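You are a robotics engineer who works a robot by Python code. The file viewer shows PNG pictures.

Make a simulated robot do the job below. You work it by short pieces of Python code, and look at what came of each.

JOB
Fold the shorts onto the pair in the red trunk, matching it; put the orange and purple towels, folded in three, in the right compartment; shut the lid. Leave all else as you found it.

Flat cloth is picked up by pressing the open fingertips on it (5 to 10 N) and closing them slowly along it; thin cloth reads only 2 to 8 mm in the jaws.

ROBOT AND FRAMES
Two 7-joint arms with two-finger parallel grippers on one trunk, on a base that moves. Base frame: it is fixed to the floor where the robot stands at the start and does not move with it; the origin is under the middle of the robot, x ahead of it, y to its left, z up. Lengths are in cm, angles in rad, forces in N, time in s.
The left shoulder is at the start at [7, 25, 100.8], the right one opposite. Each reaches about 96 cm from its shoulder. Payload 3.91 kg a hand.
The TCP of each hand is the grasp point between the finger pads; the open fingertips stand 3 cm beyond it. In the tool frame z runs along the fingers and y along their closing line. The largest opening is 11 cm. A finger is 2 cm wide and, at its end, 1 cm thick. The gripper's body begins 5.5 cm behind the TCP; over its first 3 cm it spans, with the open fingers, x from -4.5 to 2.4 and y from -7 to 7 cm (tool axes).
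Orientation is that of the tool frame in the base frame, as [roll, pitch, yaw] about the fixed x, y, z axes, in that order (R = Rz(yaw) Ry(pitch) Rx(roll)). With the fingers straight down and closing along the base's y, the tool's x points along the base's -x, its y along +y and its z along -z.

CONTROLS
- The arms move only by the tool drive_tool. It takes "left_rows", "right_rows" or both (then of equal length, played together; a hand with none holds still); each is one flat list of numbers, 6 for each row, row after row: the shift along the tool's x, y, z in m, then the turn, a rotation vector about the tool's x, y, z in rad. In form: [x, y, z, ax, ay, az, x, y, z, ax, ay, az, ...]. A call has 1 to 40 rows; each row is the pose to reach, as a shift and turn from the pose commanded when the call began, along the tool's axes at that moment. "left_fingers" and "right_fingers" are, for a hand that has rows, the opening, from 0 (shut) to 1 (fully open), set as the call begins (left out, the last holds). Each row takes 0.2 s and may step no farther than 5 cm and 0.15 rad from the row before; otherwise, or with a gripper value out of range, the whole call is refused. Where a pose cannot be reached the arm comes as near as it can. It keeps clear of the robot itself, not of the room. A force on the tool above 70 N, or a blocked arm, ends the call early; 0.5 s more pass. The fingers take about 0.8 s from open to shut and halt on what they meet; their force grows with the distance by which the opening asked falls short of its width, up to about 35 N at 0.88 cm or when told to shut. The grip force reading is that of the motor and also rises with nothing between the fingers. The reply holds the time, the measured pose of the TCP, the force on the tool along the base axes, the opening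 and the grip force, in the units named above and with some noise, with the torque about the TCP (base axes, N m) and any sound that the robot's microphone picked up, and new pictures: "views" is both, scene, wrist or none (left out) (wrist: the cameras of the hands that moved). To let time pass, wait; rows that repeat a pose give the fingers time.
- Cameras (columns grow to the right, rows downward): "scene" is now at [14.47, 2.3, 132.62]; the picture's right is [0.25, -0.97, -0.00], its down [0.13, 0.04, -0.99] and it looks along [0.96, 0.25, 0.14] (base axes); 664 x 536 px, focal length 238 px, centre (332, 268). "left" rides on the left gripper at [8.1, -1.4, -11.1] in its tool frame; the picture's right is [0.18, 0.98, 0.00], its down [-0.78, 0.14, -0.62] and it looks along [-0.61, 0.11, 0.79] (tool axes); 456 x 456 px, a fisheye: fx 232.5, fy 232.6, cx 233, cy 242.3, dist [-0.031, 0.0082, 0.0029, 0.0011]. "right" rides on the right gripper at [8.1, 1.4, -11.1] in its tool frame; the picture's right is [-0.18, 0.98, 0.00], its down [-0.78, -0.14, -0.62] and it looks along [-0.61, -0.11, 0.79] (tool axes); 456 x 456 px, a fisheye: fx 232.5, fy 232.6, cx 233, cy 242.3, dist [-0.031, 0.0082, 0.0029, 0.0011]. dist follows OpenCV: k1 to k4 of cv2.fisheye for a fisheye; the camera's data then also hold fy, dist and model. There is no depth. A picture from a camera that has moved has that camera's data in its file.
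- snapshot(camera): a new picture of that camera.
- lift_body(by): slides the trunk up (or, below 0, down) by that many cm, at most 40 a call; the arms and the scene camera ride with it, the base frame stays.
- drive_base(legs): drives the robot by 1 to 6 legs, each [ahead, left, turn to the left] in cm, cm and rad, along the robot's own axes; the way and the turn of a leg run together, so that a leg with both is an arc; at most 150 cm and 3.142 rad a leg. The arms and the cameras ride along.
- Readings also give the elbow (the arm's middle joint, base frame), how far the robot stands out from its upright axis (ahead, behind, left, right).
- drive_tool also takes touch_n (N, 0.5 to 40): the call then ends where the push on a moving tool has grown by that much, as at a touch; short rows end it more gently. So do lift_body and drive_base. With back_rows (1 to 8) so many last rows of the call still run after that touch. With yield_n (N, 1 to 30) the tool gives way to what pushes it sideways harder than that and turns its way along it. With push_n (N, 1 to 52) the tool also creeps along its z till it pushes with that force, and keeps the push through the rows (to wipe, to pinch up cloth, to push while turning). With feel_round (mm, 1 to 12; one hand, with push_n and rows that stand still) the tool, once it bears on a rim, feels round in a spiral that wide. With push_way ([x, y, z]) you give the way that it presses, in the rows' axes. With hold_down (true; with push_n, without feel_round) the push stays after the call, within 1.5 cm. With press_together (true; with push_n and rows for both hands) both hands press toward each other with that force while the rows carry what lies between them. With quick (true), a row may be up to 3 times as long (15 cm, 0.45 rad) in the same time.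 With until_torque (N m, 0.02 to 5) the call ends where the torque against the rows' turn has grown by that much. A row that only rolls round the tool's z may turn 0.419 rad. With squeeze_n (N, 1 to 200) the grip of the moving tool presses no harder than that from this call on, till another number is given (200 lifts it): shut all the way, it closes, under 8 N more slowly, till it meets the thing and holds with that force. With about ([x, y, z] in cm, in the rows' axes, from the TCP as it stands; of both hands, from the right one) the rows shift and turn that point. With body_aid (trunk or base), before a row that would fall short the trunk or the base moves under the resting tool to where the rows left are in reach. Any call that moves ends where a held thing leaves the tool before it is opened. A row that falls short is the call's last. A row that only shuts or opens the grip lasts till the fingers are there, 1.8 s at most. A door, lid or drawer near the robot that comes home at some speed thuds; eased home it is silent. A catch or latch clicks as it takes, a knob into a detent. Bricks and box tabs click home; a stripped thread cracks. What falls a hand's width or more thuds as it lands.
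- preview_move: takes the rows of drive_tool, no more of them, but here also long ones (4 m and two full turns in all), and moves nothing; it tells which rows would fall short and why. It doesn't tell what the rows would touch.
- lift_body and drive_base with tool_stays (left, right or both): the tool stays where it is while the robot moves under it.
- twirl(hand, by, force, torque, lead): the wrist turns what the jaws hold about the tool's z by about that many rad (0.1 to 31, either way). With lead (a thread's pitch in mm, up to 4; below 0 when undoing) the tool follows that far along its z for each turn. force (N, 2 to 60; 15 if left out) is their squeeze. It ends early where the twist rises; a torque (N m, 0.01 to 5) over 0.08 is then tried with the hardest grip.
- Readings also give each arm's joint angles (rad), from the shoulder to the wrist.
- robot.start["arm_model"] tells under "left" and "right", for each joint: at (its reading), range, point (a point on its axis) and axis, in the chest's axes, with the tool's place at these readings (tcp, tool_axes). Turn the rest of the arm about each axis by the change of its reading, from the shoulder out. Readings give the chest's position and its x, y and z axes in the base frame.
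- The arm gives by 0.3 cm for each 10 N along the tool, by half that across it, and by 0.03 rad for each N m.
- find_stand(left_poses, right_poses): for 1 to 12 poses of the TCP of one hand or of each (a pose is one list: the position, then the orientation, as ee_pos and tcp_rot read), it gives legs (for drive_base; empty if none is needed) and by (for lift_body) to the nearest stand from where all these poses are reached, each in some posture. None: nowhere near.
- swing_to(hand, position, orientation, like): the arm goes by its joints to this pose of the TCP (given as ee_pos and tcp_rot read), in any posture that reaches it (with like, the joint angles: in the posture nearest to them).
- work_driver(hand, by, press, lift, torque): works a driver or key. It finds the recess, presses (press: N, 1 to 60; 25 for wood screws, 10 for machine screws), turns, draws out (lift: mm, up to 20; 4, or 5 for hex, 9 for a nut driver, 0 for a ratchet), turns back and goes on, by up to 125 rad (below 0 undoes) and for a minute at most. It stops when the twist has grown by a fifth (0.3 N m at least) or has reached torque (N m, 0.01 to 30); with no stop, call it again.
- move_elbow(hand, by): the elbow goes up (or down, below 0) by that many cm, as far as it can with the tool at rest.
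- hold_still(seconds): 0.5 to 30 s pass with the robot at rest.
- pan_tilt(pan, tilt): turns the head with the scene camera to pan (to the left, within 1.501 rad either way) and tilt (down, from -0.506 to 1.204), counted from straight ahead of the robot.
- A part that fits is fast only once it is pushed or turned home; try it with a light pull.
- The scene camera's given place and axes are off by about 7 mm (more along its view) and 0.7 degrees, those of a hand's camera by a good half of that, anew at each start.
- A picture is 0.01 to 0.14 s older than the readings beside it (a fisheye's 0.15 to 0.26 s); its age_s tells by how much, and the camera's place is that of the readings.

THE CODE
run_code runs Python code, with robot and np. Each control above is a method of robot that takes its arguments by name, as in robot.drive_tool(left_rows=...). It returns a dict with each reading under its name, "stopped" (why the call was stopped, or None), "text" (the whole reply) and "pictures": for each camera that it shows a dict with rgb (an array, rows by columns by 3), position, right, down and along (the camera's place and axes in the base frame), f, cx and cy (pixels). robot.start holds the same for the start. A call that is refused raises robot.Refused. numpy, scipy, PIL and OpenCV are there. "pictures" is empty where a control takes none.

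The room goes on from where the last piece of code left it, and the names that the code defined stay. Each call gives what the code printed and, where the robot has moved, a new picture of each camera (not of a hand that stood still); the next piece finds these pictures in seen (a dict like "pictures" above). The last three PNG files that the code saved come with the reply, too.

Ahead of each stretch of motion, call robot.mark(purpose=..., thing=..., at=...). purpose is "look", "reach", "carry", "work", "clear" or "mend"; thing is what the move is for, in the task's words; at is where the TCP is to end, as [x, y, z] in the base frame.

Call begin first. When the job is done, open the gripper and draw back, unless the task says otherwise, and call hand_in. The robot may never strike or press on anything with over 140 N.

Request:
begin()

```text
The code runs in /workdir/runs/start0.
time_s: 0.0
left_ee_pos: [54.72, 18.37, 130.54]
left_tcp_rot: [-3.14, 0.007, -3.142]
left_force: [0.0, 0.0, 0.0]
left_ft_torque: [0.0, 0.0, 0.0]
left_gripper_width: 11.02
left_finger_force: 0.1
left_joint angles: [2.738, 0.271, -2.377, 1.073, -0.496, 1.89, -2.635]
left_elbow: [23.61, 34.31, 136.1]
right_ee_pos: [45.0, -22.04, 131.86]
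right_tcp_rot: [-3.138, -0.005, 3.141]
right_force: [0.0, 0.0, 0.0]
right_ft_torque: [0.0, 0.0, 0.0]
right_gripper_width: 11.02
right_finger_force: 0.1
right_joint angles: [2.803, 0.522, -2.096, 1.342, -0.616, 2.009, -2.396]
right_elbow: [19.7, -43.39, 133.99]
trunk travel left (down, up): [-44.3, 49.7]
robot x, y, heading: [0.11, -0.01, -0.002]
stands out: [60.0, 29.0, 43.0, 52.0]
chest position: [0.31, -0.02, 100.81]
chest axes: [[1.0, 0.0001, -0.003], [0.0, 1.0, 0.0003], [0.003, -0.0003, 1.0]]
head pan, tilt: [0.251, -0.141]
at 0 s; pictures: scene, right, left
```

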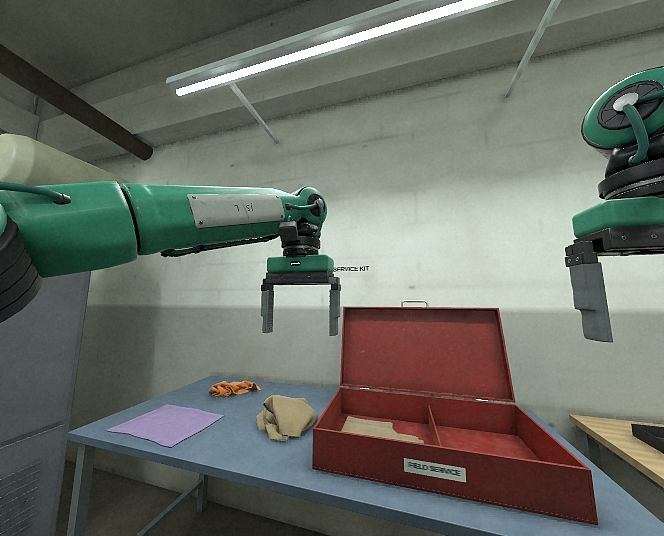

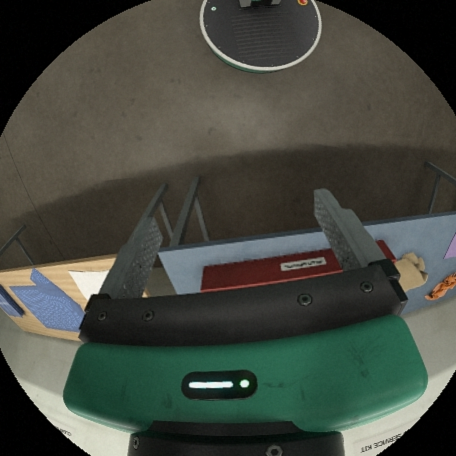

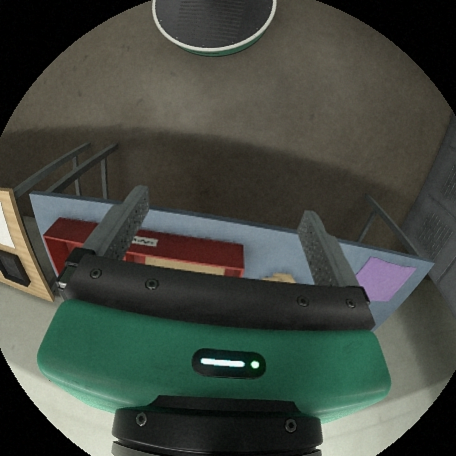

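```python
import json
print(robot.start.keys())
print(robot.start['arm_model'])
robot.mark(purpose="look", thing="table with shorts, towels and trunk", at=[54.7,18.4,130.5])
r=robot.pan_tilt(pan=0.3,tilt=0.45)
print(r['text'])
p=r['pictures']['scene']
print({k:v for k,v in p.items() if k!='rgb'})
from PIL import Image
Image.fromarray(p['rgb']).resize((1328,1072),Image.LANCZOS).save('s.png')
```

```text
dict_keys(['stopped', 'text', 'time_s', 'left_ee_pos', 'left_tcp_rot', 'left_force', 'left_ft_torque', 'left_gripper_width', 'left_finger_force', 'left_joint angles', 'left_elbow', 'right_ee_pos', 'right_tcp_rot', 'right_force', 'right_ft_torque', 'right_gripper_width', 'right_finger_force', 'right_joint angles', 'right_elbow', 'trunk travel left (down, up)', 'robot x, y, heading', 'stands out', 'chest position', 'chest axes', 'head pan, tilt', 'pictures', 'arm_model'])
{'left': {'at': [2.73912, 0.27, -2.37661, 1.07425, -0.49655, 1.89019, -2.63615], 'range': [[-1.15192, 2.96706], [-0.40143, 2.56563], [-2.56563, 2.56563], [0.03491, 2.51327], [-2.86234, 2.86234], [-2.00713, 2.00713], [-3.00197, 3.00197]], 'point': [[6.69, 17.47, 0.05], [6.69, 25.03, 0.05], [11.19, 28.24, 10.7], [23.16, 34.38, 35.34], [32.9, 30.04, 40.87], [53.68, 18.48, 49.07], [53.75, 18.46, 43.57]], 'axis': [[0.0, -1.0, 0.0003], [-0.9213, 0.0001, 0.3889], [-0.3748, -0.267, -0.8878], [0.5632, 0.6951, -0.4468], [-0.826, 0.4596, -0.3262], [0.485, 0.8745, 0.004], [-0.0132, 0.0028, 0.9999]], 'slides': [False, False, False, False, False, False, False], 'tcp': [53.93, 18.42, 30.07], 'tool_axes': [[-0.9999, 0.0009, -0.0132], [0.0009, 1.0, -0.0027], [0.0132, -0.0028, -0.9999]]}, 'right': {'at': [2.80352, 0.52168, -2.09684, 1.34129, -0.61523, 2.00852, -2.39581], 'range': [[-1.15192, 2.96706], [-0.40143, 2.56563], [-2.56563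, 2.56563], [0.03491, 2.51327], [-2.86234, 2.86234], [-2.00713, 2.00713], [-3.00197, 3.00197]], 'point': [[6.69, -17.41, 0.06], [6.69, -24.97, 0.06], [10.12, -30.95, 9.89], [19.33, -43.39, 33.3], [27.47, -37.4, 39.78], [44.19, -21.88, 50.39], [44.2, -21.9, 44.89]], 'axis': [[0.0, -1.0, 0.0003], [0.9444, -0.0001, -0.3289], [0.2851, -0.4981, 0.8189], [-0.7345, 0.4354, 0.5206], [0.6646, 0.6169, 0.4216], [-0.6791, 0.734, -0.0035], [0.0005, -0.0042, -1.0]], 'slides': [False, False, False, False, False, False, False], 'tcp': [44.2, -21.96, 31.39], 'tool_axes': [[-1.0, -0.0007, -0.0005], [-0.0007, 1.0, -0.0042], [0.0005, -0.0042, -1.0]]}}
time_s: 1.4
left_ee_pos: [54.74, 18.4, 130.57]
left_tcp_rot: [-3.14, 0.005, 3.141]
left_force: [0.0, 0.1, 0.0]
left_ft_torque: [-0.01, 0.0, 0.0]
left_gripper_width: 11.02
left_finger_force: 0.1
left_joint angles: [2.738, 0.269, -2.377, 1.072, -0.497, 1.892, -2.637]
left_elbow: [23.61, 34.31, 136.1]
right_ee_pos: [45.02, -22.0, 131.88]
right_tcp_rot: [-3.138, -0.007, -3.142]
right_force: [-0.1, 0.0, 0.0]
right_ft_torque: [0.0, -0.01, 0.0]
right_gripper_width: 11.02
right_finger_force: 0.1
right_joint angles: [2.803, 0.52, -2.096, 1.34, -0.614, 2.009, -2.396]
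right_elbow: [19.8, -43.4, 134.0]
trunk travel left (down, up): [-44.3, 49.7]
robot x, y, heading: [0.11, -0.01, -0.002]
stands out: [60.0, 29.0, 43.0, 52.0]
chest position: [0.31, -0.02, 100.81]
chest axes: [[1.0, 0.0001, -0.003], [0.0, 1.0, 0.0003], [0.003, -0.0003, 1.0]]
head pan, tilt: [0.302, 0.449]
{'position': array([ 14.86,   2.92, 126.75]), 'right': array([ 0.2974, -0.9548, -0.0012]), 'down': array([-0.417 , -0.1288, -0.8997]), 'along': array([ 0.8589,  0.2681, -0.4365]), 'f': 237.6, 'cx': 332.0, 'cy': 268.0, 'age_s': 0.1}
at 1 s; pictures: scene, s.png
```

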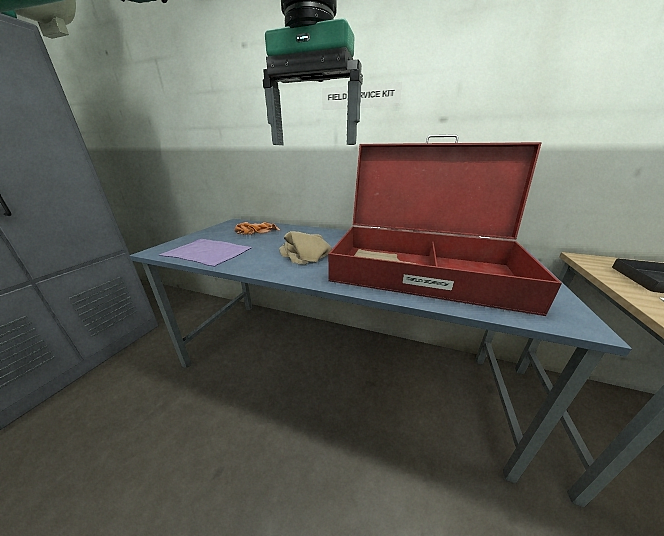

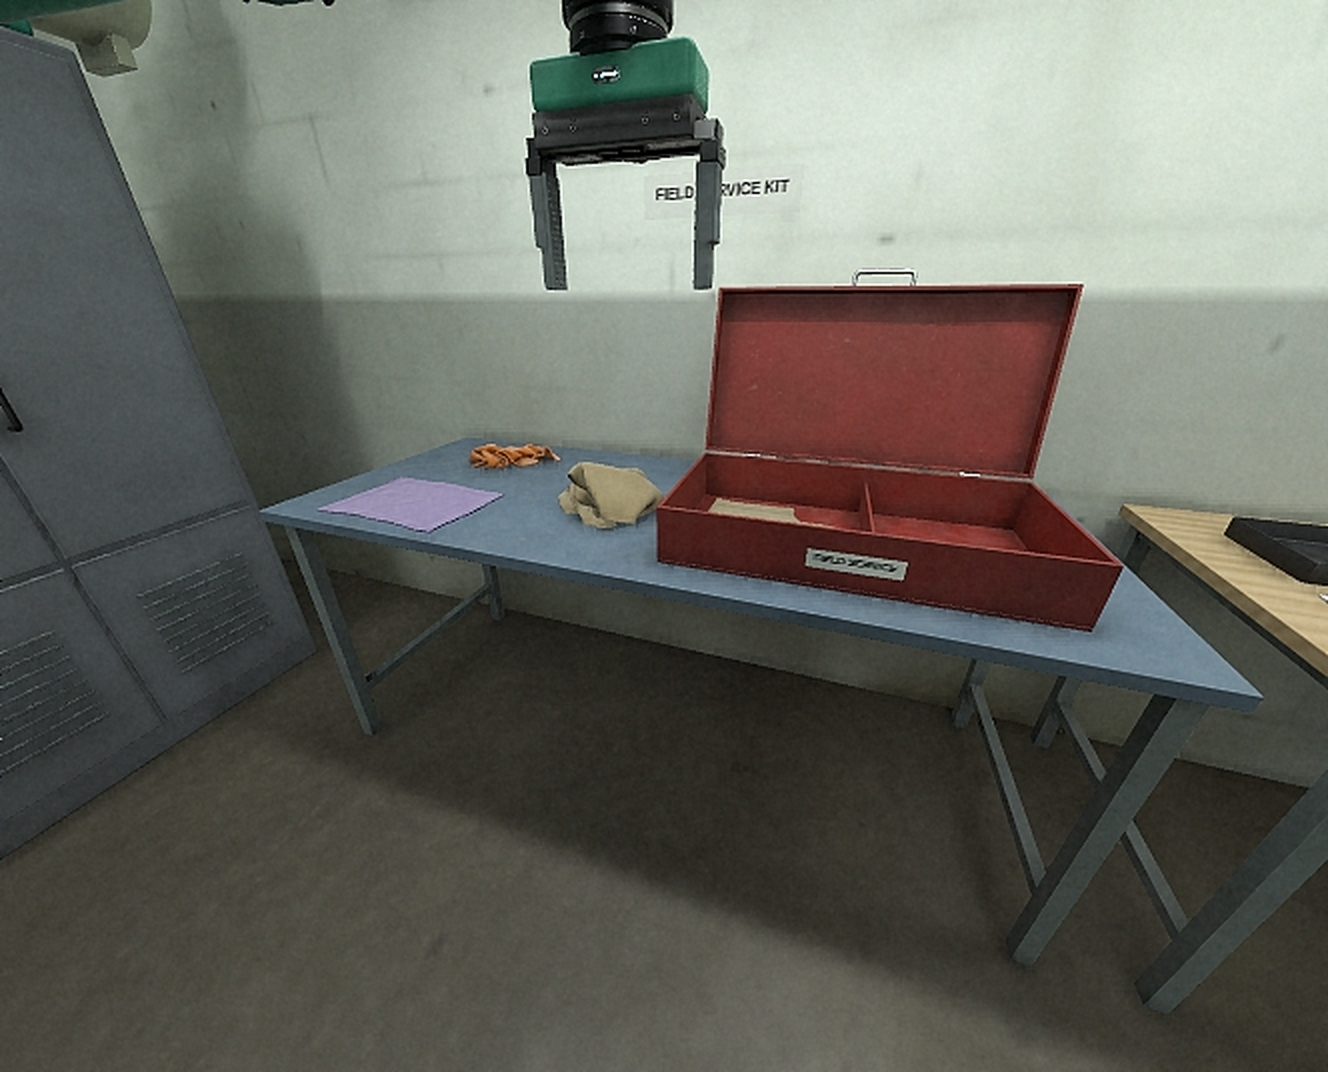

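```python
import cv2
from scipy.spatial.transform import Rotation as Rot
def ray(p,u,v):
    if 'dist' in p and p.get('model','')!='' and 'fish' in str(p.get('model','')):
        K=np.array([[p['f'],0,p['cx']],[0,p.get('fy',p['f']),p['cy']],[0,0,1.]])
        q=cv2.fisheye.undistortPoints(np.array([[[u,v]]],float),K,np.array(p['dist'],float))[0,0]
        x,y=q
    else:
        x=(u-p['cx'])/p['f']; y=(v-p['cy'])/p['f']
    d=np.array(p['along'])+x*np.array(p['right'])+y*np.array(p['down'])
    return d/np.linalg.norm(d)
def onz(p,u,v,z):
    d=ray(p,u,v); o=np.array(p['position'])
    return o+d*(z-o[2])/d[2]
def proj(p,P):
    P=np.atleast_2d(np.array(P,float))-np.array(p['position'])
    c=np.stack([P@np.array(p['right']),P@np.array(p['down']),P@np.array(p['along'])],1)
    if 'dist' in p and 'fish' in str(p.get('model','')):
        r=np.hypot(c[:,0],c[:,1]); th=np.arctan2(r,c[:,2]); k=p['dist']
        td=th*(1+k[0]*th**2+k[1]*th**4+k[2]*th**6+k[3]*th**8)
        s=td/np.maximum(r,1e-9)
        return np.stack([p['f']*c[:,0]*s+p['cx'],p.get('fy',p['f'])*c[:,1]*s+p['cy']],1)
    return np.stack([p['f']*c[:,0]/c[:,2]+p['cx'],p['f']*c[:,1]/c[:,2]+p['cy']],1)
def tri(obs):
    A=np.zeros((3,3));b=np.zeros(3)
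    for p,u,v in obs:
        d=ray(p,u,v);M=np.eye(3)-np.outer(d,d);A+=M;b+=M@np.array(p['position'])
    X=np.linalg.solve(A,b)
    return X,[float(np.linalg.norm(np.cross(X-np.array(p['position']),ray(p,u,v)))) for p,u,v in obs]
np.set_printoptions(precision=2,suppress=True)
P0=robot.start['pictures']; S1=p
print({k:v for k,v in P0['left'].items() if k!='rgb'})
for n,(u,v) in dict(legFL=(369/2,735/2),legFR=(1022/2,965/2),legBL=(497/2,620/2),legBR=(962/2,728/2)).items():
    print(n,onz(S1,u,v,0))
for z in (70,74,78,82,86):
    print(z,[onz(S1,u/2,v/2,z) for u,v in [(261,511),(1263,697),(465,438)]])
def crop(p,box,s,name):
    im=Image.fromarray(p['rgb']).crop(box); im=im.resize((im.width*s,im.height*s),Image.BICUBIC); im.save(name)
crop(P0['scene'],(60,290,664,536),2,'a.png')
crop(P0['right'],(0,150,456,400),3,'b.png')
crop(P0['left'],(0,130,456,380),3,'c.png')
```

```text
{'position': array([ 46.58,  16.92, 141.47]), 'right': array([-0.18,  0.98, -0.  ]), 'down': array([0.77, 0.14, 0.62]), 'along': array([ 0.61,  0.11, -0.78]), 'f': 232.5, 'cx': 233.0, 'cy': 242.3, 'fy': 232.6, 'dist': array([-0.03,  0.01,  0.  ,  0.  ]), 'model': 'fisheye', 'age_s': 0.226}
legFL [ 92.8  128.79   0.  ]
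legFR [ 86.52 -54.64   0.  ]
legBL [159.83 126.64  -0.  ]
legBR [153.66 -57.66   0.  ]
70 [array([106.77, 161.5 ,  70.  ]), array([ 98.32, -71.88,  70.  ]), array([200.74, 160.29,  70.  ])]
74 [array([100.29, 150.32,  74.  ]), array([ 92.44, -66.61,  74.  ]), array([187.64, 149.2 ,  74.  ])]
78 [array([ 93.81, 139.14,  78.  ]), array([ 86.56, -61.33,  78.  ]), array([174.54, 138.1 ,  78.  ])]
82 [array([ 87.33, 127.97,  82.  ]), array([ 80.67, -56.06,  82.  ]), array([161.44, 127.01,  82.  ])]
86 [array([ 80.86, 116.79,  86.  ]), array([ 74.79, -50.79,  86.  ]), array([148.34, 115.92,  86.  ])]
at 1 s; pictures: a.png, b.png, c.png
```

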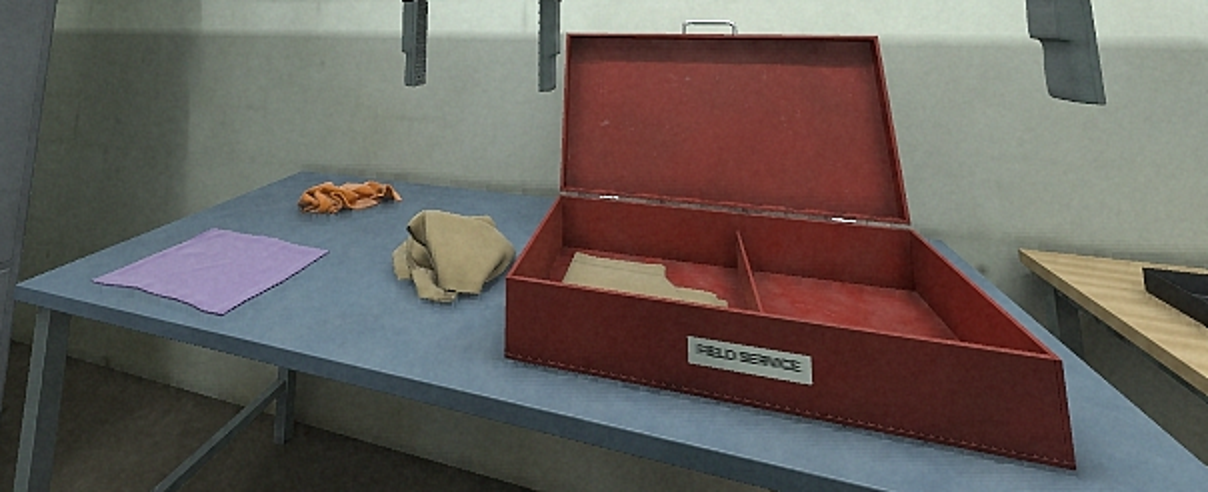

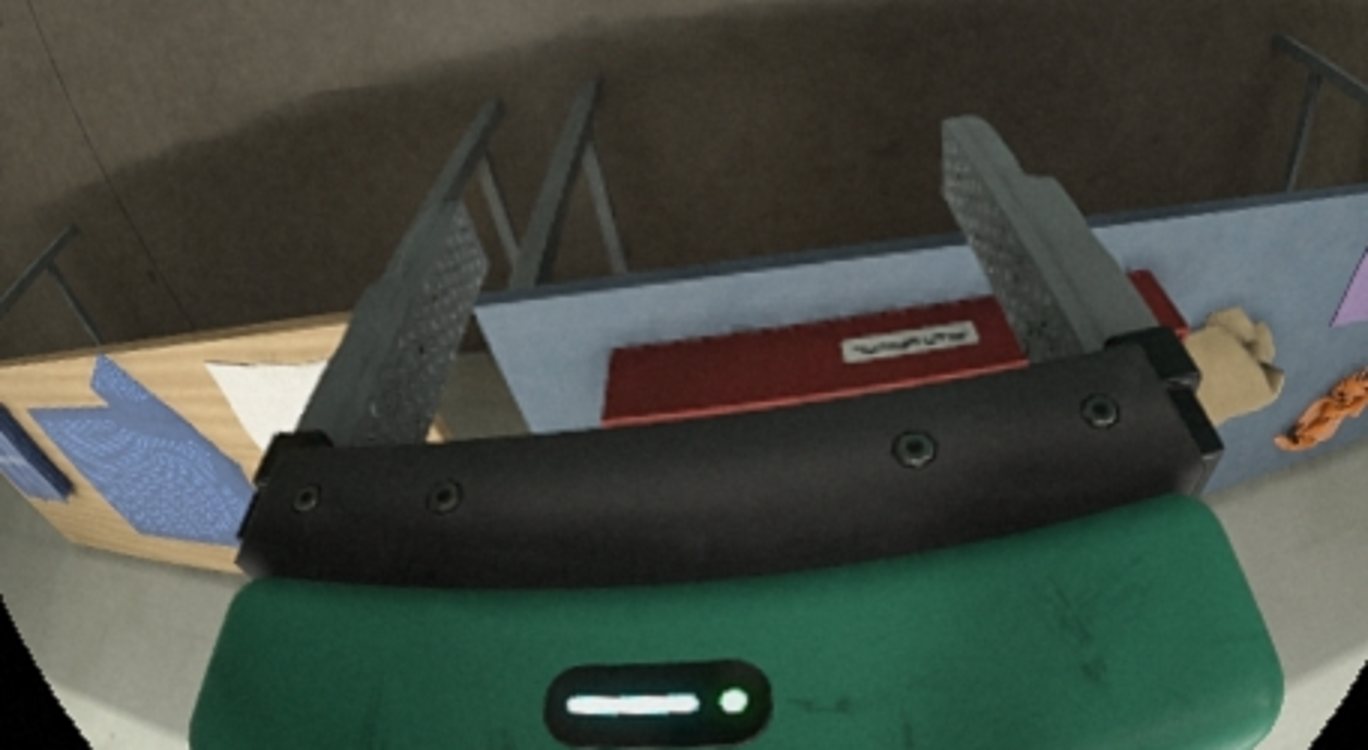

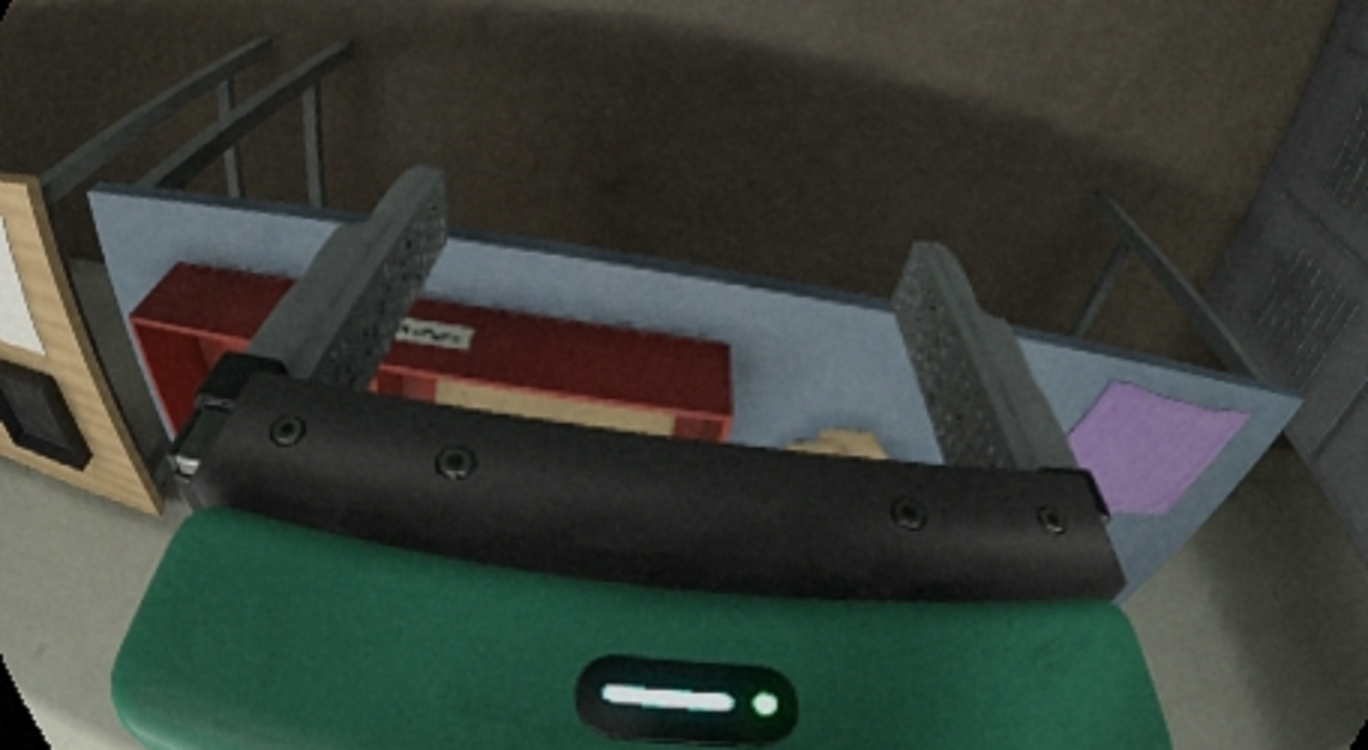

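```python
L0,R0,S0=P0['left'],P0['right'],P0['scene']
print('FR',tri([(L0,30,194),(R0,158.3,252.7),(S1,631.5,348.5)]))
print('FL',tri([(L0,433.7,264),(S1,130.5,255.5),(S0,67,433)]))
print('trunk front top R',tri([(L0,131/3,130+318/3),(R0,602/3,150+424/3),(S1,560.5,282.5)]))
print('trunk front bot R',tri([(L0,179/3,130+263/3),(R0,611/3,150+349/3),(S1,546,315)]))
print('trunk front top L',tri([(L0,733/3,130+415/3),(S1,328,253.5),(S0,313,428)]))
print('trunk front bot L',tri([(L0,730/3,130+343/3),(S1,329,281),(S0,313,468)]))
for z in (78,80):
  print(z)
  for n,(u,v) in dict(p1=(319,510),p2=(401,478),p3=(503,494),p4=(429,532),orL=(470,462),orR=(560,458),shL=(560,505),shF=(605,528),shR=(665,500),tbl=(658,562),tbr=(1092,630)).items():
    print(n,onz(S1,u/2,v/2,z))
```

```text
FR (array([ 84.85, -58.39,  79.58]), [0.29711258022652365, 0.8247593057947139, 1.0570091128740353])
FL (array([ 90.21, 133.35,  79.59]), [0.5043012433175474, 0.5391086295642034, 0.6511000173267155])
trunk front top R (array([ 94.01, -42.65,  92.2 ]), [0.18994673499796813, 0.6497556620700664, 0.8265495218199221])
trunk front bot R (array([ 93.69, -42.65,  80.56]), [0.3836283491291476, 0.6286177385512949, 0.8917415025146428])
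trunk front top L (array([93.93, 29.02, 92.22]), [0.32726073304026715, 0.2685094247577446, 0.35065348698704984])
trunk front bot L (array([94.71, 29.13, 79.94]), [0.1856958738012103, 0.18610781477732488, 0.3046950213416928])
78
p1 [ 98.86 125.09  78.  ]
p2 [126.29 124.38  78.  ]
p3 [123.55  85.36  78.  ]
p4 [96.27 87.3  78.  ]
orL [147.06 114.61  78.  ]
orR [160.53  87.09  78.  ]
shL [120.87  65.61  78.  ]
shF [110.81  47.92  78.  ]
shR [132.8   39.43  78.  ]
tbl [98.4  30.33 78.  ]
tbr [ 97.56 -45.97  78.  ]
80
p1 [ 95.41 120.08  80.  ]
p2 [121.72 119.39  80.  ]
p3 [119.09  81.98  80.  ]
p4 [92.93 83.83 80.  ]
orL [141.63 110.03  80.  ]
orR [154.56  83.63  80.  ]
shL [116.52  63.03  80.  ]
shF [106.87  46.08  80.  ]
shR [127.96  37.93  80.  ]
tbl [94.97 29.21 80.  ]
tbr [ 94.17 -43.97  80.  ]
at 1 s; pictures: none, as the robot has not moved
```

```python
robot.mark(purpose="reach", thing="shorts", at=[110,62,158])
r=robot.lift_body(by=28)
print(r['stopped'])
r=robot.drive_base(legs=[[55,42,0]])
print(r['stopped'])
S2=r['pictures']['scene']
r=robot.pan_tilt(pan=0.0,tilt=0.9)
print(r['text'])
S3=r['pictures']['scene']
crop(S3,(0,0,664,536),2,'s.png')
```

```text
None
None
time_s: 11.0
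left_ee_pos: [109.94, 60.02, 158.46]
left_tcp_rot: [-3.14, 0.005, 3.136]
left_force: [-0.3, -0.4, -0.3]
left_ft_torque: [0.05, -0.04, 0.01]
left_gripper_width: 11.02
left_finger_force: 0.1
left_joint angles: [2.738, 0.272, -2.375, 1.075, -0.497, 1.89, -2.635]
left_elbow: [78.81, 76.18, 164.1]
right_ee_pos: [100.03, 19.7, 159.81]
right_tcp_rot: [-3.138, -0.007, 3.138]
right_force: [-0.1, -0.1, 0.1]
right_ft_torque: [0.0, -0.01, 0.0]
right_gripper_width: 11.02
right_finger_force: 0.1
right_joint angles: [2.803, 0.522, -2.096, 1.342, -0.614, 2.007, -2.395]
right_elbow: [74.62, -1.59, 161.99]
trunk travel left (down, up): [-72.3, 21.7]
robot x, y, heading: [55.17, 41.92, -0.004]
stands out: [60.0, 29.0, 43.0, 52.0]
chest position: [55.42, 41.87, 128.8]
chest axes: [[1.0, -0.0048, -0.0032], [0.0048, 1.0, 0.0003], [0.0032, -0.0003, 1.0]]
head pan, tilt: [0.002, 0.899]
at 11 s; pictures: scene, right, left, s.png
```

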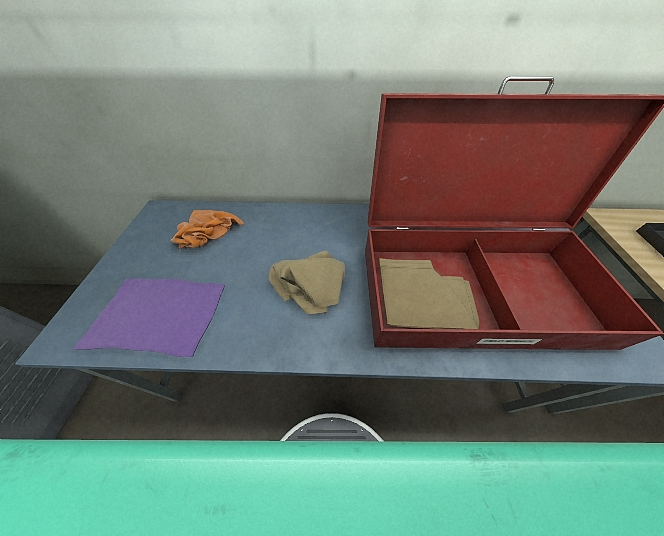

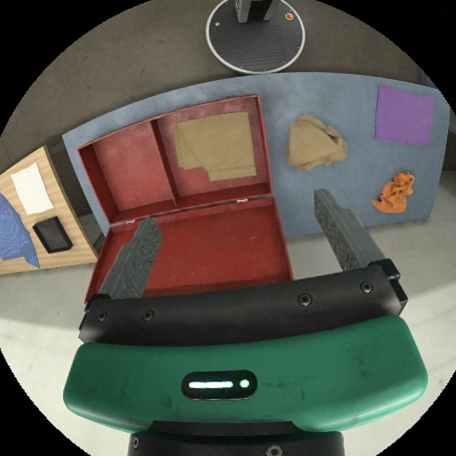

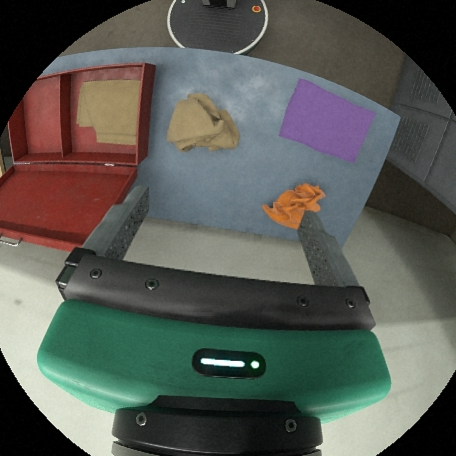

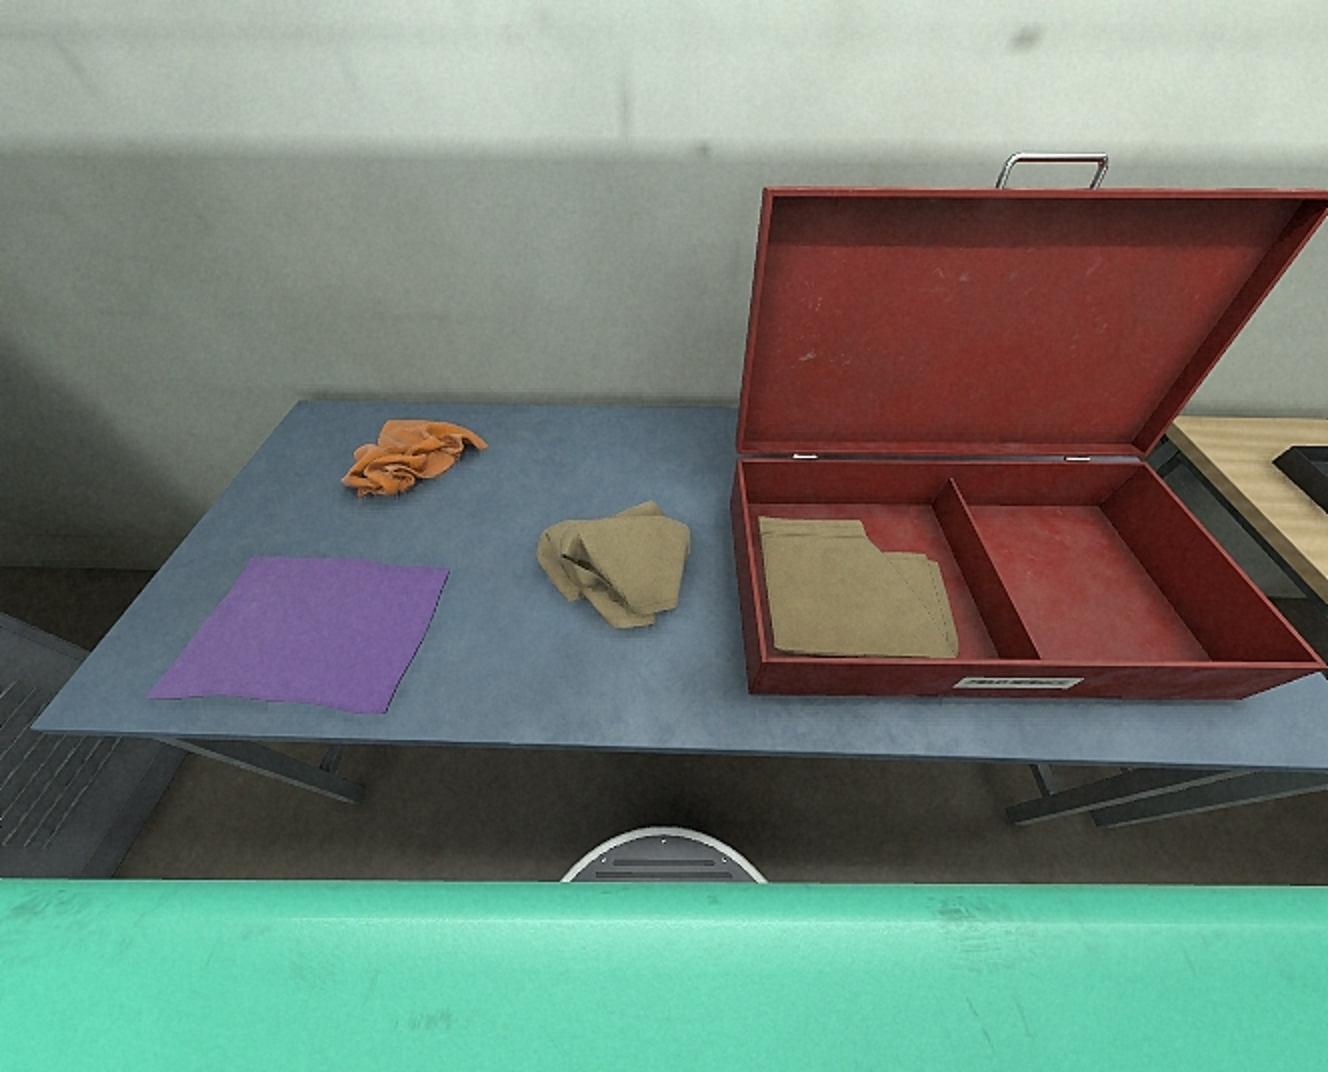

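```python
from PIL import ImageDraw
def snap(cam,n=1):
    ps=[]
    for i in range(n):
        q=robot.snapshot(camera=cam)
        q=q['pictures'][cam] if 'pictures' in q else q
        ps.append(q)
    o=dict(ps[-1]); o['rgb']=np.mean([q['rgb'].astype(float) for q in ps],0).round().astype(np.uint8)
    return o
def top(p,x0,x1,y0,y1,z,s=12,name=None,grid=5,gain=1.0,pts=None):
    # image: up = +x, left = +y
    H=int((x1-x0)*s);W=int((y1-y0)*s)
    X=x1-(np.arange(H)+.5)/s; Y=y1-(np.arange(W)+.5)/s
    XX,YY=np.meshgrid(X,Y,indexing='ij')
    uv=proj(p,np.stack([XX.ravel(),YY.ravel(),np.full(XX.size,z)],1)).astype(np.float32)-0.5
    im=cv2.remap(p['rgb'],uv[:,0].reshape(H,W),uv[:,1].reshape(H,W),cv2.INTER_CUBIC)
    im=np.clip(im*gain,0,255).astype(np.uint8)
    I=Image.fromarray(im);d=ImageDraw.Draw(I,'RGBA')
    if grid:
        for x in np.arange(np.ceil(x0/grid)*grid,x1,grid):
            d.line([(0,(x1-x)*s),(W,(x1-x)*s)],fill=(255,255,255,45));d.text((2,(x1-x)*s-11),'%d'%x,fill=(255,255,0,255))
        for y in np.arange(np.ceil(y0/grid)*grid,y1,grid):
            d.line([((y1-y)*s,0),((y1-y)*s,H)],fill=(255,255,255,45));d.text(((y1-y)*s+2,2),'%d'%y,fill=(255,255,0,255))
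    if pts is not None:
        for q in pts:
            a,b=(y1-q[1])*s,(x1-q[0])*s; d.ellipse([a-3,b-3,a+3,b+3],outline=(255,0,0,255))
    if name: I.save(name)
    return I
S3=snap('scene',6); L3=snap('left',6); R3=snap('right',6)
top(S3,90,138,-15,32,81.5,s=20,name='a.png',gain=1.4)
top(R3,90,138,-15,32,81.5,s=20,name='b.png',gain=1.3)
crop(S3,(255,235,360,330),9,'c.png')
```

```text
at 11 s; pictures: a.png, b.png, c.png
```

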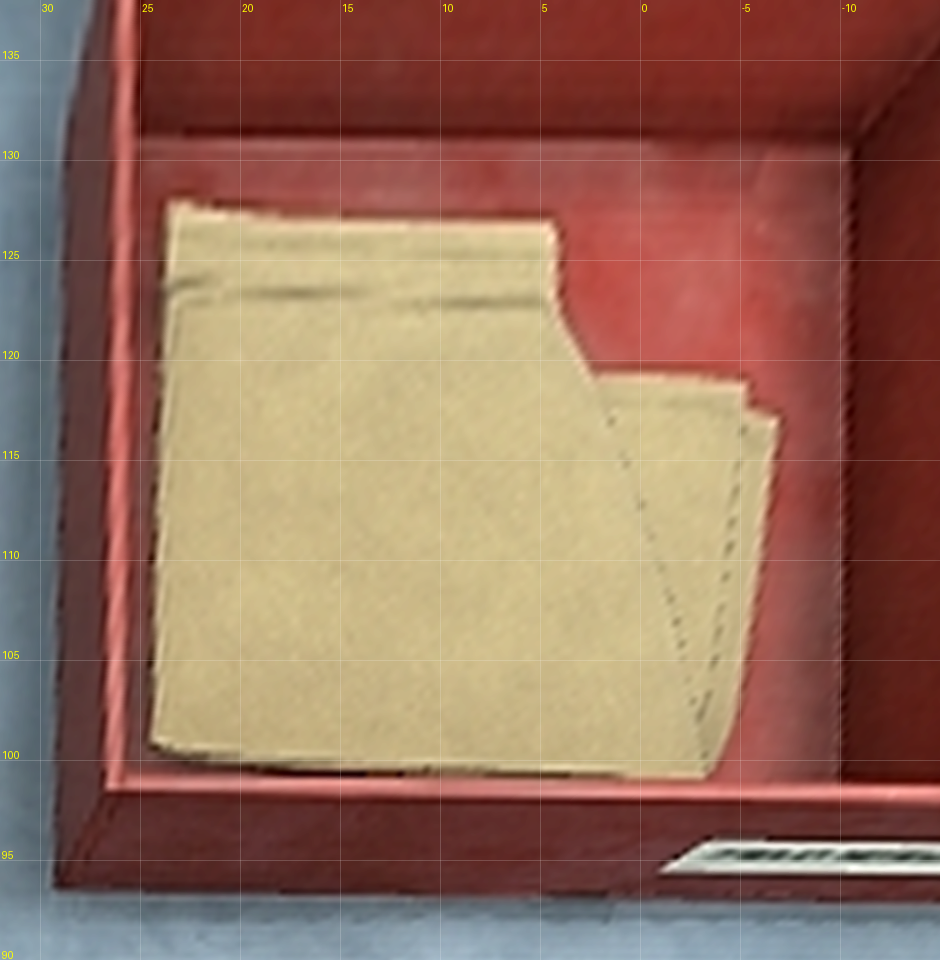

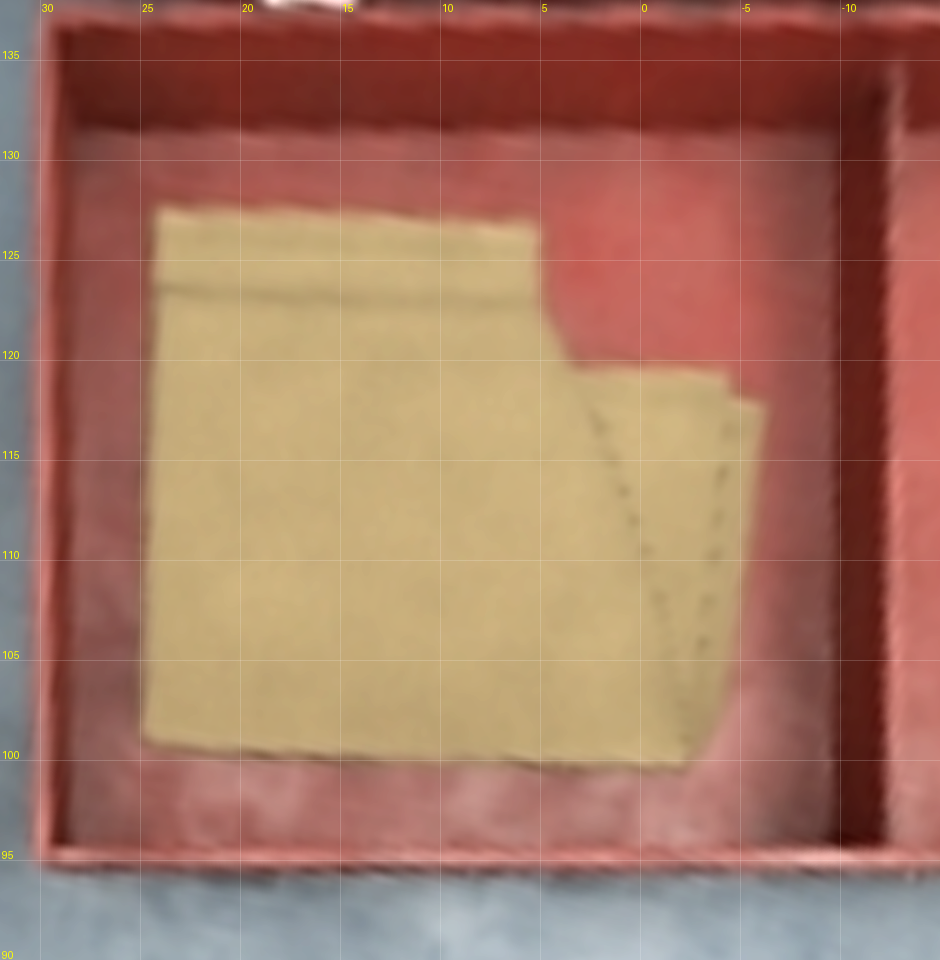

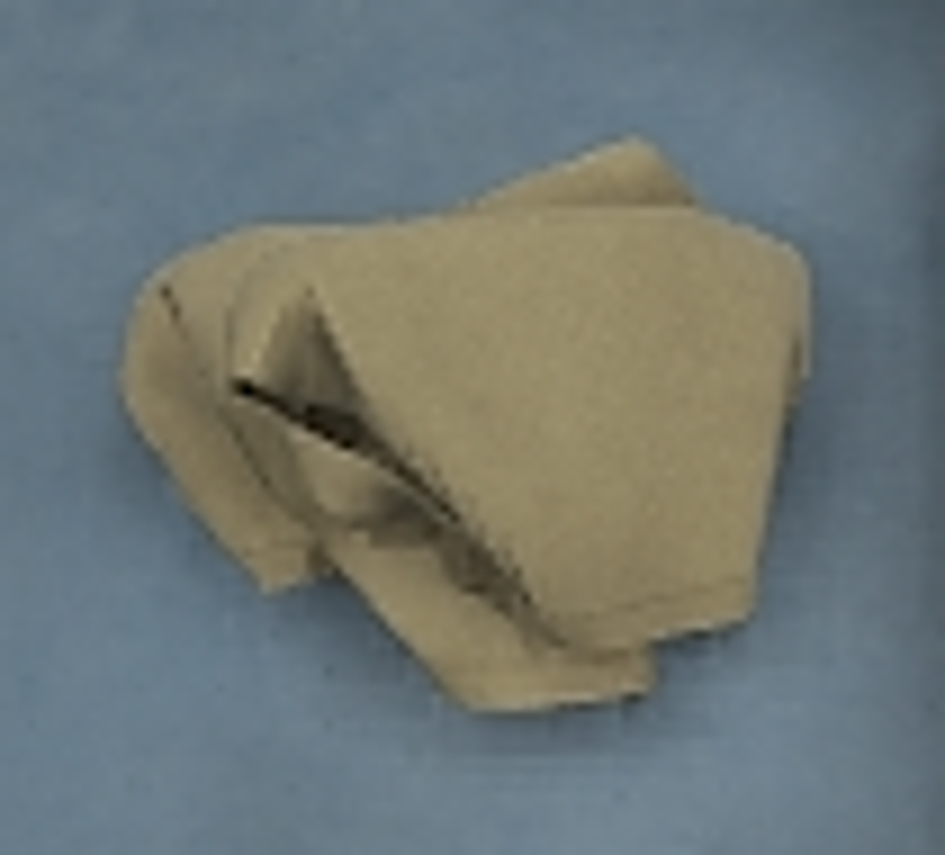

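```python
top(S3,98,135,30,70,84,s=22,name='a.png',gain=1.5)
top(L3,98,135,30,70,84,s=22,name='b.png',gain=1.3)
top(R3,98,135,30,70,84,s=22,name='c.png',gain=1.3)
```

```text
at 11 s; pictures: a.png, b.png, c.png
```

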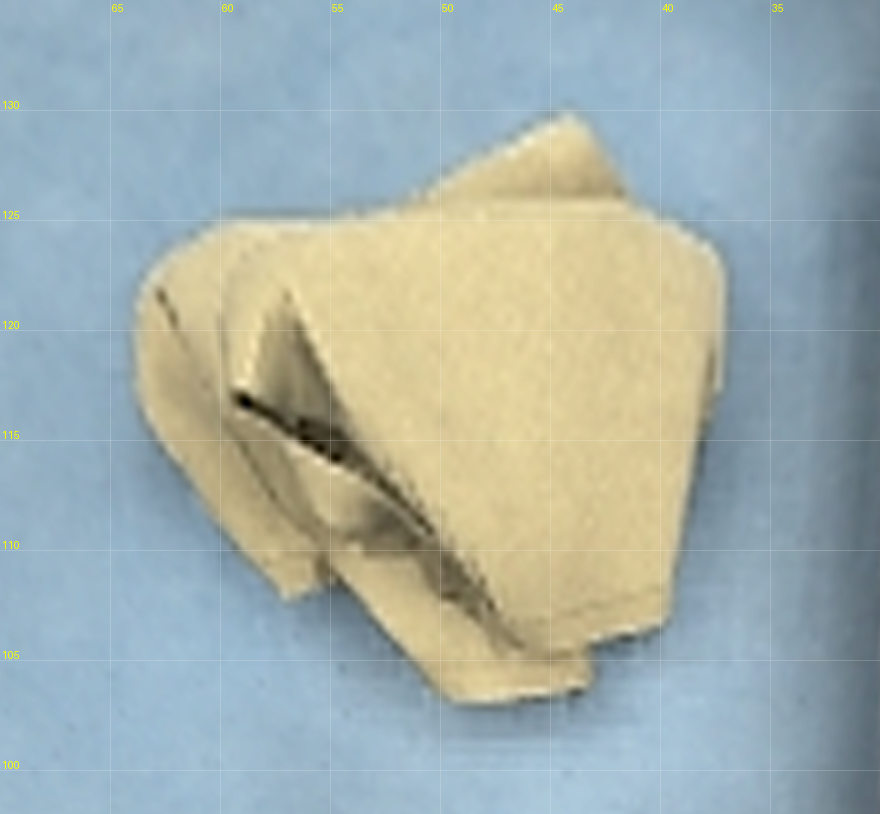

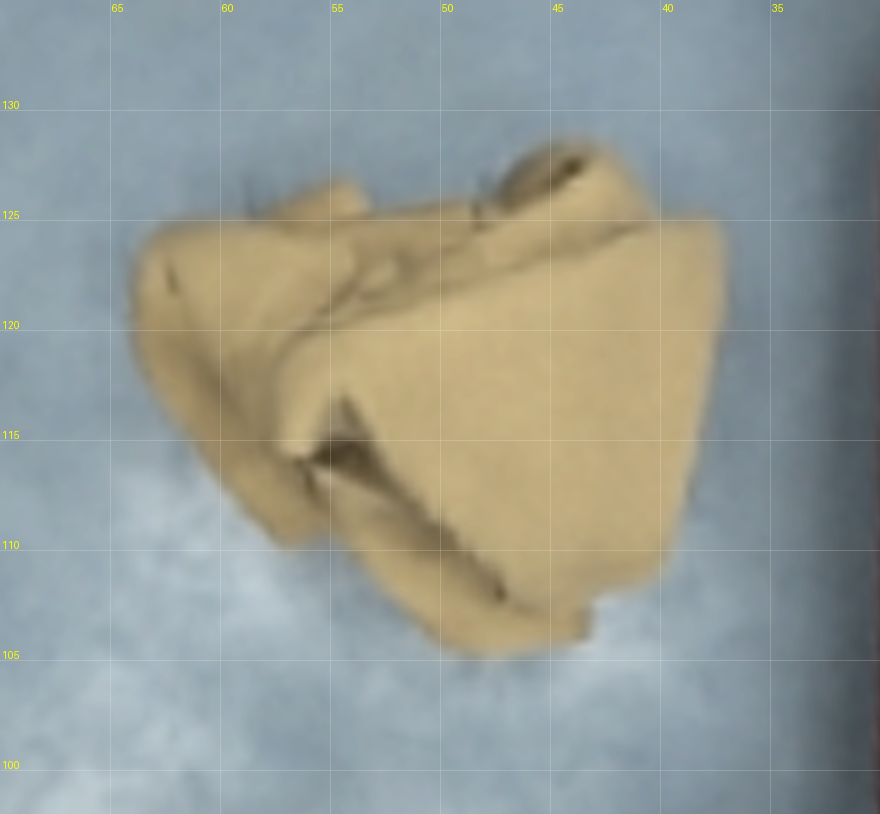

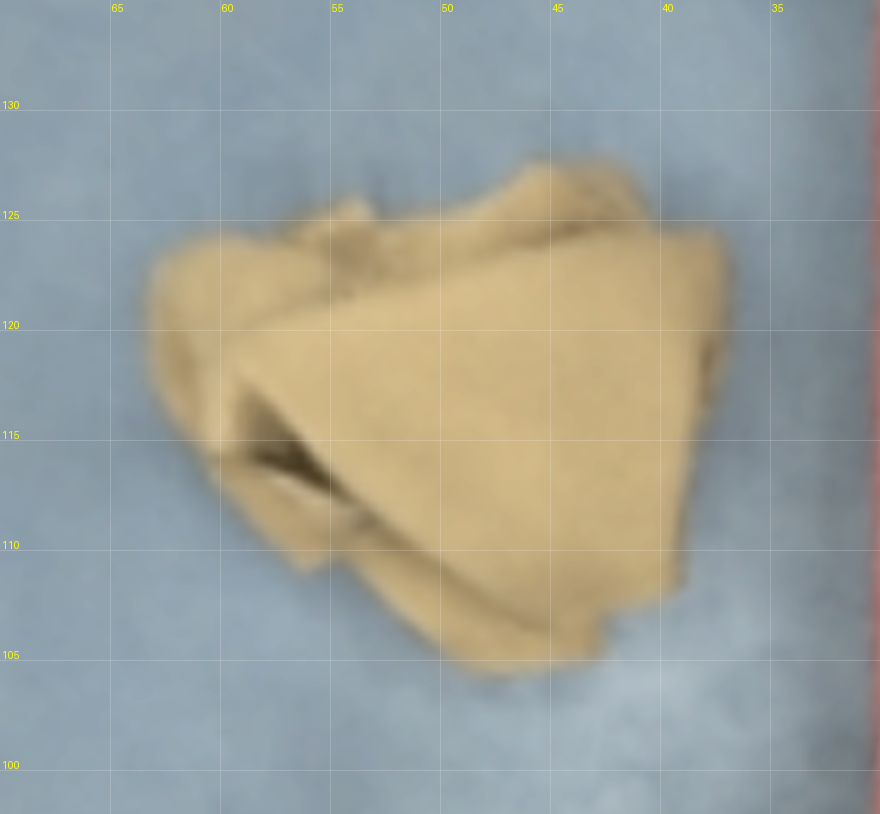

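```python
def cropg(p,box,s,name,g=1.0):
    im=Image.fromarray(np.clip(p['rgb']*g,0,255).astype(np.uint8)).crop(box); im=im.resize((im.width*s,im.height*s),Image.BICUBIC); im.save(name)
cropg(S0,(245,385,330,450),11,'a.png',1.3)
c=proj(S2,[117,50,84])[0].astype(int); print(c)
cropg(S2,(c[0]-60,c[1]-50,c[0]+60,c[1]+50),8,'b.png',1.3)
top(S3,85,172,-50,138,80,s=7,name='c.png',grid=10,gain=1.3)
```

```text
[361 409]
at 11 s; pictures: a.png, b.png, c.png
```

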